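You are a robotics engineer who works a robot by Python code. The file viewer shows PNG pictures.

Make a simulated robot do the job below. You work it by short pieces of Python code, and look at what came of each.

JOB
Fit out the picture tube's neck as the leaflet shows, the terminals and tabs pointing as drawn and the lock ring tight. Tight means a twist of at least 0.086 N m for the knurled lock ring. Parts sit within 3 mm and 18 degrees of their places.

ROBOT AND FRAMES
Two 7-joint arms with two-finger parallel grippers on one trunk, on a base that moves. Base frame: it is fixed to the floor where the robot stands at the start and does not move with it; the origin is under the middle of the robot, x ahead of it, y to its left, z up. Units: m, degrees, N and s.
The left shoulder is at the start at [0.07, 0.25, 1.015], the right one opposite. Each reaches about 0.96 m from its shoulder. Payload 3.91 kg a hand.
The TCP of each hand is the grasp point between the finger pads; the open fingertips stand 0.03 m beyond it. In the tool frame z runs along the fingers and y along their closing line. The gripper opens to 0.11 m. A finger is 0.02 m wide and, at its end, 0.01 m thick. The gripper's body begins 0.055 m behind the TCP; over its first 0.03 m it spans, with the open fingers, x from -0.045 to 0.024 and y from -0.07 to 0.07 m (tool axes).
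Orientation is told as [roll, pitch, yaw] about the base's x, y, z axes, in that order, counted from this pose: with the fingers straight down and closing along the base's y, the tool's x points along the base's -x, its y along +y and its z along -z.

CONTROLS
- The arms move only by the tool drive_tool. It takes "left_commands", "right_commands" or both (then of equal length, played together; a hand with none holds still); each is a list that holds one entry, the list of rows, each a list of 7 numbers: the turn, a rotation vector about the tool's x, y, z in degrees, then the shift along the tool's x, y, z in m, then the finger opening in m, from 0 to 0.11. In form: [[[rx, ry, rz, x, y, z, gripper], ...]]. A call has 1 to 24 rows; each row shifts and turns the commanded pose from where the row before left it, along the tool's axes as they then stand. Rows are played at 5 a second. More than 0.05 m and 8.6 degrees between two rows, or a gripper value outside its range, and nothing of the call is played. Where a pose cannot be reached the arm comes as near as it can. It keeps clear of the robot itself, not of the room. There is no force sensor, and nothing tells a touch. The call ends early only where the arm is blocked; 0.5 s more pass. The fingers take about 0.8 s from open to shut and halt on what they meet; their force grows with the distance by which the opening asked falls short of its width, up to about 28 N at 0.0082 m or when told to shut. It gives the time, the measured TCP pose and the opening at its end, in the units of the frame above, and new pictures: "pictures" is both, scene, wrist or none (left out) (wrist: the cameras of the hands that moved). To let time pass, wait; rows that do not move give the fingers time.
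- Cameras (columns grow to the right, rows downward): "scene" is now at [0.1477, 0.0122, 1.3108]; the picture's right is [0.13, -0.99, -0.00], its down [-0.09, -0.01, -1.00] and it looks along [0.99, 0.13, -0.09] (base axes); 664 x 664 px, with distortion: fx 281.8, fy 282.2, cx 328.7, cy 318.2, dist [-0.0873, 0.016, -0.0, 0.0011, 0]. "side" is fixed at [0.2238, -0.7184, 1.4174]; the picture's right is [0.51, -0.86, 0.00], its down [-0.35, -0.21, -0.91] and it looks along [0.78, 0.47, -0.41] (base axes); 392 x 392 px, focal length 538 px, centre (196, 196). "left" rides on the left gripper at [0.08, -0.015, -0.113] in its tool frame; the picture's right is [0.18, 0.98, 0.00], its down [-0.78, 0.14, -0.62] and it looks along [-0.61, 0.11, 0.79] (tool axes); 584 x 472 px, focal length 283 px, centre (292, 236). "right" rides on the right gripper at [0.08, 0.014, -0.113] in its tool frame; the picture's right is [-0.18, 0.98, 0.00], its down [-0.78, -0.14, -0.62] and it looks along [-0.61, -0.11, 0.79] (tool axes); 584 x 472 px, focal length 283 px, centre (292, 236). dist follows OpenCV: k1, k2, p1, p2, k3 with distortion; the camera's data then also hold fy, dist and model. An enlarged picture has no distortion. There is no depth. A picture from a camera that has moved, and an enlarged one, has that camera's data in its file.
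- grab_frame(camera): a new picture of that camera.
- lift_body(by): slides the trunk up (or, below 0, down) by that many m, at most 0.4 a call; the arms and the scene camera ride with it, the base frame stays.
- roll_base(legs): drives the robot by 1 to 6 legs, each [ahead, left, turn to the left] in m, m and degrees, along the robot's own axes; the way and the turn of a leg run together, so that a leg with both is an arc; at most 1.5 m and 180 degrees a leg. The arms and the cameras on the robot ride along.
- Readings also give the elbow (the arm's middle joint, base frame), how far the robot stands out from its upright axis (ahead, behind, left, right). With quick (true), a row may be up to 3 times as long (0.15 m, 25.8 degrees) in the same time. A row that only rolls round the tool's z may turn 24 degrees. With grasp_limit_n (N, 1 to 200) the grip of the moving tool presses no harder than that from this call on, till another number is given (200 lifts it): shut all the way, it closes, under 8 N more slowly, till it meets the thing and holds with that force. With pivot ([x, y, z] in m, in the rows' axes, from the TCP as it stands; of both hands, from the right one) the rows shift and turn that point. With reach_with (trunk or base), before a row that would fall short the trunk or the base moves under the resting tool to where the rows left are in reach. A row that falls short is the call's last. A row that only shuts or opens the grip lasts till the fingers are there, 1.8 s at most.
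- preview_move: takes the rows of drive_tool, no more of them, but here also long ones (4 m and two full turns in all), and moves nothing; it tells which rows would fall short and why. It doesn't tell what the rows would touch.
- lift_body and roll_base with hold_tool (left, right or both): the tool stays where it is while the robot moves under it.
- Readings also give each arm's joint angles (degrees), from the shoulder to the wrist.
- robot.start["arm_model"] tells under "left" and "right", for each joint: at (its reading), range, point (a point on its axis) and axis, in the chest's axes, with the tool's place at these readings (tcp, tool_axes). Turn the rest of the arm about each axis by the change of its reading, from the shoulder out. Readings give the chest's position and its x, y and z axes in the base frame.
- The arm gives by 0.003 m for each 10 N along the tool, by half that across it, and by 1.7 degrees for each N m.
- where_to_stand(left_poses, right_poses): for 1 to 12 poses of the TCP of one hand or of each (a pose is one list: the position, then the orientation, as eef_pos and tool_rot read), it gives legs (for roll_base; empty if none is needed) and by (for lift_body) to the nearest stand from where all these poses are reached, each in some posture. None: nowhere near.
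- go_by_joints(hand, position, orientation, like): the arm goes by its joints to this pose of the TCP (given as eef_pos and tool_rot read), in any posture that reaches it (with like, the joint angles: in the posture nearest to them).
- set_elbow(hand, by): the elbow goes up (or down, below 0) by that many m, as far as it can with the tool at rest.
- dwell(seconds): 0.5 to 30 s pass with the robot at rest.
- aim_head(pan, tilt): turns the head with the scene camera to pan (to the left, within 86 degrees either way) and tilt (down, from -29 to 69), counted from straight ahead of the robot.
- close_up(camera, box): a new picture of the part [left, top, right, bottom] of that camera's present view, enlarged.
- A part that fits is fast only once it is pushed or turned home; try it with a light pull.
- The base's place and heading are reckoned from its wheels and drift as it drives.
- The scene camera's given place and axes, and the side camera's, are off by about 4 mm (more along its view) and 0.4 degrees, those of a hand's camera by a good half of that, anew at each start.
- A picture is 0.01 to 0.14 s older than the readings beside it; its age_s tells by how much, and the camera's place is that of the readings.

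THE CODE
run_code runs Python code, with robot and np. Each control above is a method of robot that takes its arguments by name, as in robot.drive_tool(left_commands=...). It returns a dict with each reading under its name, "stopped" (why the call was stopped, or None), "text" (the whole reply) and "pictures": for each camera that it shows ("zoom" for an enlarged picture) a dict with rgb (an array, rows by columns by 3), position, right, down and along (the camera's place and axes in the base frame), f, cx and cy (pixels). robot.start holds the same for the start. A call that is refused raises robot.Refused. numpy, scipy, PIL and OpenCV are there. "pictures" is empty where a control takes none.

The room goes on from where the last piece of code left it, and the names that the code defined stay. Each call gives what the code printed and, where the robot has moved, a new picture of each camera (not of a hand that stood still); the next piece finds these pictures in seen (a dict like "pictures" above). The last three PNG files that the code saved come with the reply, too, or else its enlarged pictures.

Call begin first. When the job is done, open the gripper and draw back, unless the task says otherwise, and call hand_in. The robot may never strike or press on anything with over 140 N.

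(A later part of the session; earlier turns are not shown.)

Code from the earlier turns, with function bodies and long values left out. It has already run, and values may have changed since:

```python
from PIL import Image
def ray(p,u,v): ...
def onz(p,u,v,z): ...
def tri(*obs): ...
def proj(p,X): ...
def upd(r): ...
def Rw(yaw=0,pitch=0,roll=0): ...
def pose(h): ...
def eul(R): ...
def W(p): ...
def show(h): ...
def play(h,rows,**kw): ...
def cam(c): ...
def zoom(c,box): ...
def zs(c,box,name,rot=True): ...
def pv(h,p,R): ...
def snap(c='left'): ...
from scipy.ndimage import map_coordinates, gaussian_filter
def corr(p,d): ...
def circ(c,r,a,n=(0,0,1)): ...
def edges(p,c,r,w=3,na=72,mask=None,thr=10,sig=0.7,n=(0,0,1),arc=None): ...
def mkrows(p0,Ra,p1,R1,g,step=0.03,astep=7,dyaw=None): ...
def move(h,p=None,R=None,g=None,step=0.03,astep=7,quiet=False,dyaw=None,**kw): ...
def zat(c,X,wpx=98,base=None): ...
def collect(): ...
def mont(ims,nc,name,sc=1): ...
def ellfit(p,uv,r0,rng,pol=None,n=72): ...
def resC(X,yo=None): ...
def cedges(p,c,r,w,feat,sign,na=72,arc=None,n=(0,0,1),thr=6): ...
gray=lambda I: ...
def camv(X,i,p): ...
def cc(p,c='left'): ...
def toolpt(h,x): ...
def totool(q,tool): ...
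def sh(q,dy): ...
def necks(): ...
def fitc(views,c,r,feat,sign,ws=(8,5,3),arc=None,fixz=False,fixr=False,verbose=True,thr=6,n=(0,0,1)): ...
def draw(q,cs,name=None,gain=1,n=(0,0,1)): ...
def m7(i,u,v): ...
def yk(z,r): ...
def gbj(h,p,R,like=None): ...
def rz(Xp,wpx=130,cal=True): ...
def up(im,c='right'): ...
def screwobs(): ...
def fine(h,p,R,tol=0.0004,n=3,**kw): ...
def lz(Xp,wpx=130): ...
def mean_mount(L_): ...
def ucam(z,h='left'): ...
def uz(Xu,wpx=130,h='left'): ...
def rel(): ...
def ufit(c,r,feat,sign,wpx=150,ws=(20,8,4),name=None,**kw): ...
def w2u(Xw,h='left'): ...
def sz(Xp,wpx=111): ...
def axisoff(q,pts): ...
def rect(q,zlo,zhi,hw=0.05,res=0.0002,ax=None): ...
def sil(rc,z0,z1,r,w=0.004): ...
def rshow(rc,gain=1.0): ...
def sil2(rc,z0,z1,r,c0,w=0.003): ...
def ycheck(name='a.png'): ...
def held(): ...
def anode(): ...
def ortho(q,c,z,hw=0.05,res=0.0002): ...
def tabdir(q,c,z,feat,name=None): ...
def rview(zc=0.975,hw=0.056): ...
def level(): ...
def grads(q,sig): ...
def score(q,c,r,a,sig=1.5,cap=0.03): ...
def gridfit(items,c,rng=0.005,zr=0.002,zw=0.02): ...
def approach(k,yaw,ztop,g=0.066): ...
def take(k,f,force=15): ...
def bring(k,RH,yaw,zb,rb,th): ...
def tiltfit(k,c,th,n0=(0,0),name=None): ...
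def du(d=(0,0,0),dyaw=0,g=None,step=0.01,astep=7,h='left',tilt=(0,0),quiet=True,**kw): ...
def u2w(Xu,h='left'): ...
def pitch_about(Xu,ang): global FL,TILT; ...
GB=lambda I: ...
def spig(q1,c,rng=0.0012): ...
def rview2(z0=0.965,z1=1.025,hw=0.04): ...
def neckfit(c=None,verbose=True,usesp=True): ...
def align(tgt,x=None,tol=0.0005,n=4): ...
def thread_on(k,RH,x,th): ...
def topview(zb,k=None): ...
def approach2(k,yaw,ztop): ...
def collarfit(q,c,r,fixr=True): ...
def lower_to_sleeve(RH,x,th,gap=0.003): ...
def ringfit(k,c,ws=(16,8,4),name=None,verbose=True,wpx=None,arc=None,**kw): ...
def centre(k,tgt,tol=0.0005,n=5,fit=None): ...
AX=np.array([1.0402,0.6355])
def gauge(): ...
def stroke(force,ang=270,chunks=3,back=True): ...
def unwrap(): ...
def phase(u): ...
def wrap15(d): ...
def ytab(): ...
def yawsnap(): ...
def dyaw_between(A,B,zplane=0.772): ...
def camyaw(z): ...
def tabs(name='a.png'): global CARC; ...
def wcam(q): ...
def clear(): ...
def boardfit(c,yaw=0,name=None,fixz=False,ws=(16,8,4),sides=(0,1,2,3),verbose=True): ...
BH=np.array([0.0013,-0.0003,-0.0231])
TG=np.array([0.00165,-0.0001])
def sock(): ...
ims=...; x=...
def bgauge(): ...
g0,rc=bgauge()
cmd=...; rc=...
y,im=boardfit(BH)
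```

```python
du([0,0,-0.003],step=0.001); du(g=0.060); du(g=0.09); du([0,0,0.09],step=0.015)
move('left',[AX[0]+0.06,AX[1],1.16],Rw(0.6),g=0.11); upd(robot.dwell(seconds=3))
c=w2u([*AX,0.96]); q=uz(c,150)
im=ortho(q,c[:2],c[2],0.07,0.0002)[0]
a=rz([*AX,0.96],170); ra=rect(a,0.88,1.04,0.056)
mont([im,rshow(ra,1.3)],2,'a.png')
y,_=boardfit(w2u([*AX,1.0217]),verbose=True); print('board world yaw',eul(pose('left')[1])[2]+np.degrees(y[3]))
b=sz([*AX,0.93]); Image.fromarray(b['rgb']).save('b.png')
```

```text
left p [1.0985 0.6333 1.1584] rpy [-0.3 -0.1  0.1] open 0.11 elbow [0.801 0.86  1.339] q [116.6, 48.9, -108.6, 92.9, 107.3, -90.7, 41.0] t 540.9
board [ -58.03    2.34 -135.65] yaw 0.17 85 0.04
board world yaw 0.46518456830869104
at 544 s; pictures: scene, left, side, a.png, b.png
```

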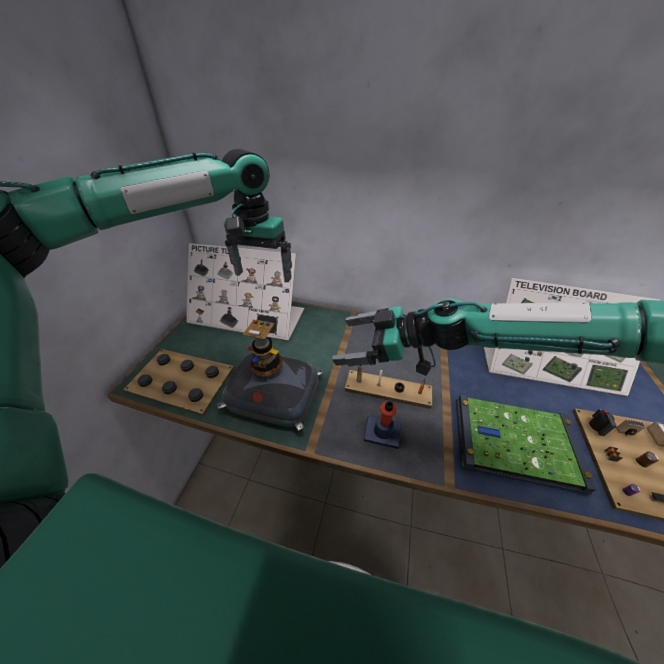

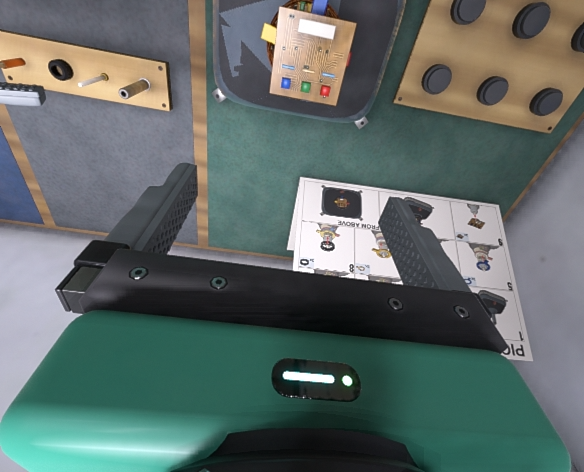

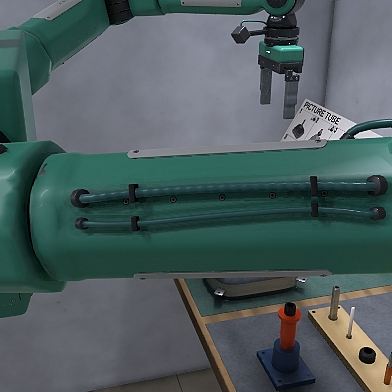

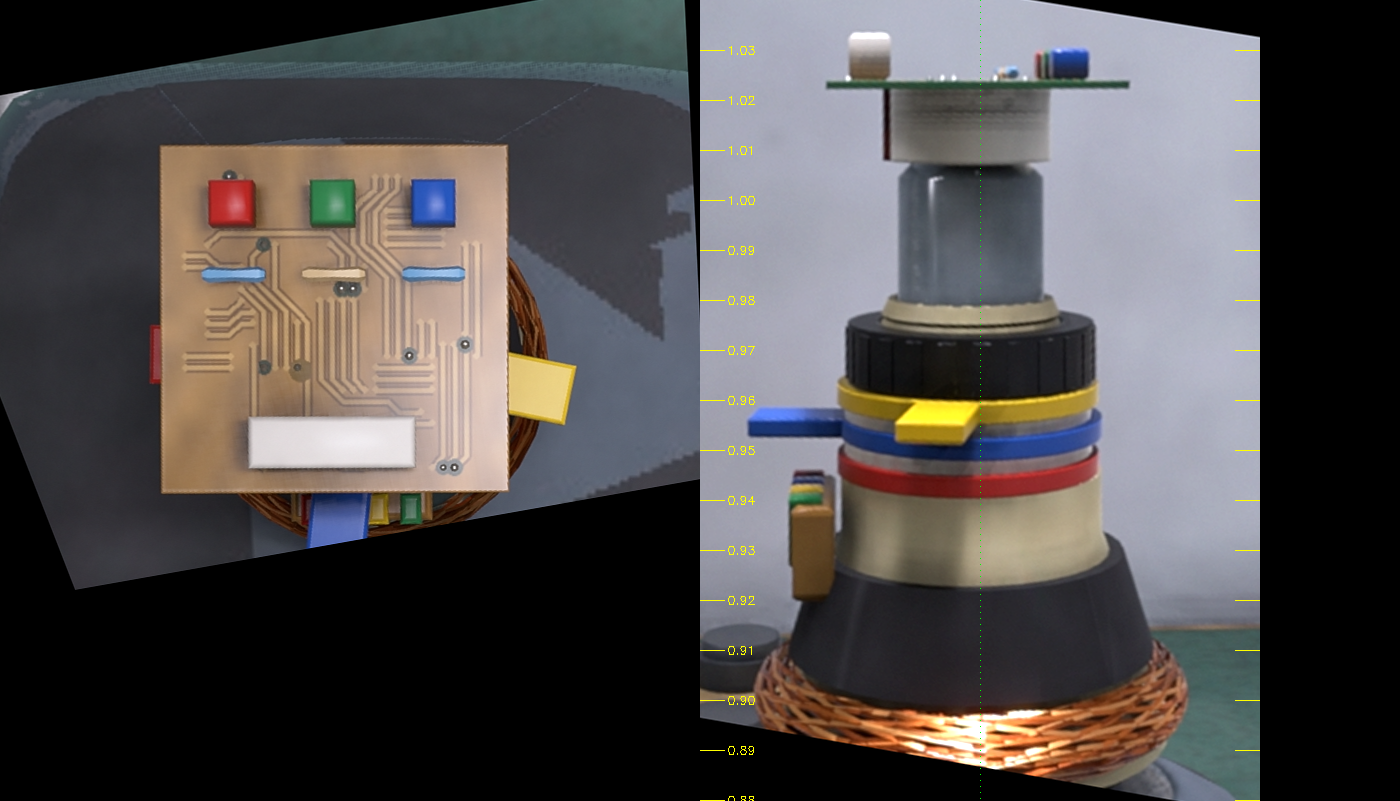

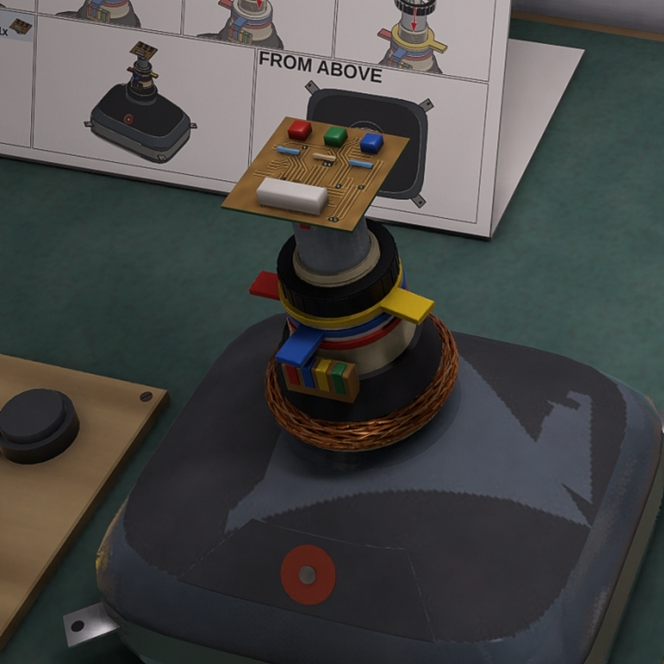

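```python
move('left',[0.92,0.68,1.20],Rw(0))
move('right',[0.96,0.22,1.15],Rw(90,-66))
upd(robot.dwell(seconds=3)); b=sz([*AX,0.92],160); Image.fromarray(b['rgb']).save('b.png')
```

```text
left p [0.921  0.6793 1.2018] rpy [-0.1  0.   0.2] open 0.11 elbow [0.672 0.942 1.314] q [128.5, 70.6, -105.4, 120.5, 111.6, -101.7, 50.3] t 545.8
right p [0.9602 0.2224 1.1488] rpy [  0.1 -65.9  90. ] open 0.1098 elbow [ 0.767 -0.254  1.332] q [122.3, 56.2, -126.6, 123.3, -9.8, 28.6, 99.1] t 547.9
at 551 s; pictures: scene, right, left, side, b.png
```

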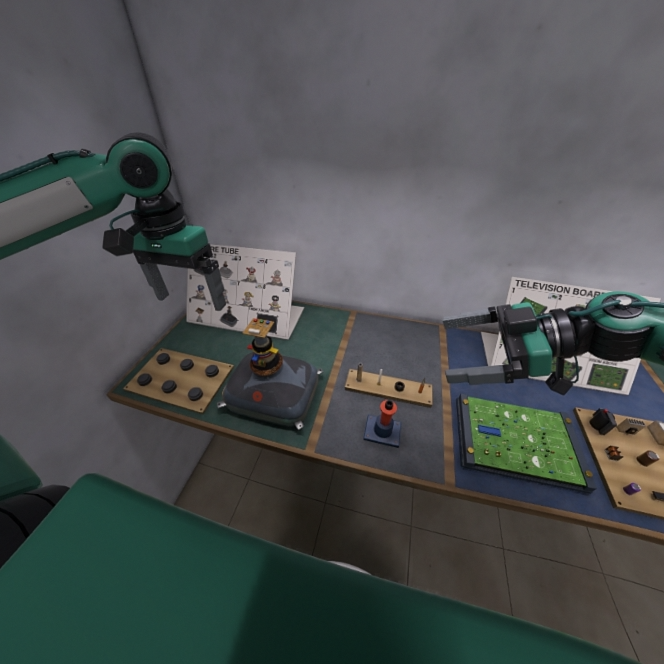

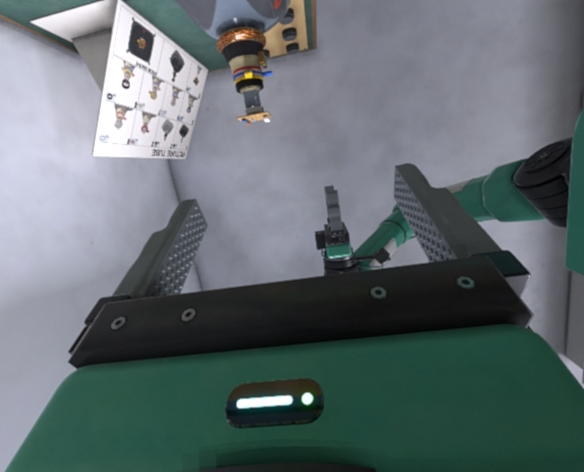

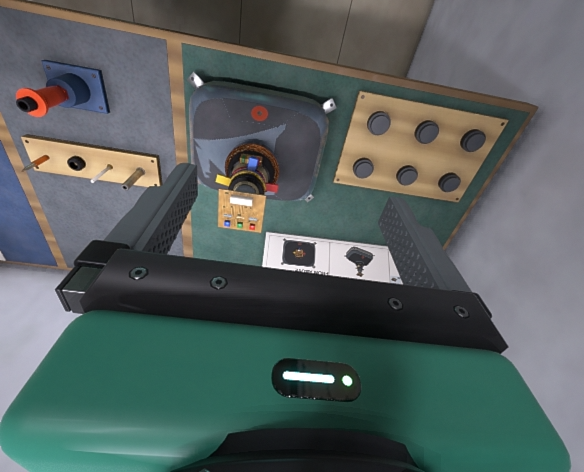

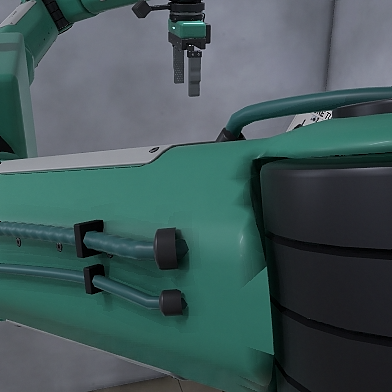

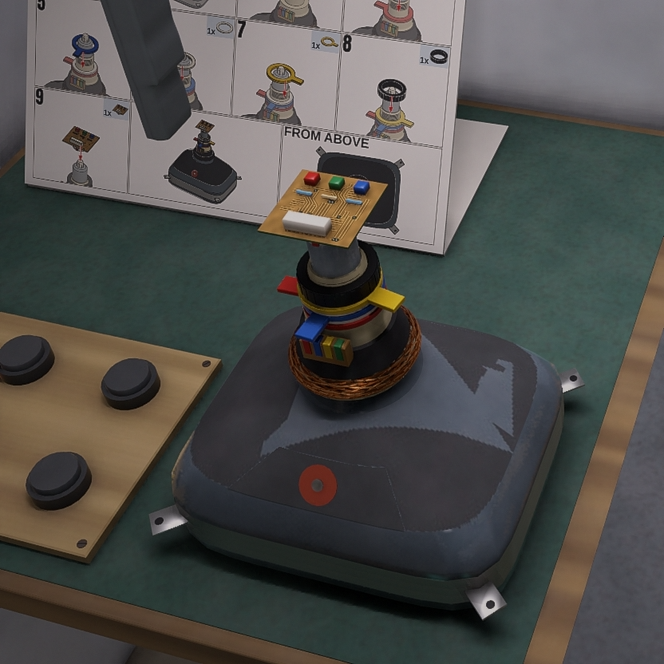

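Request:
hand_in()

```text
Handed in.
```

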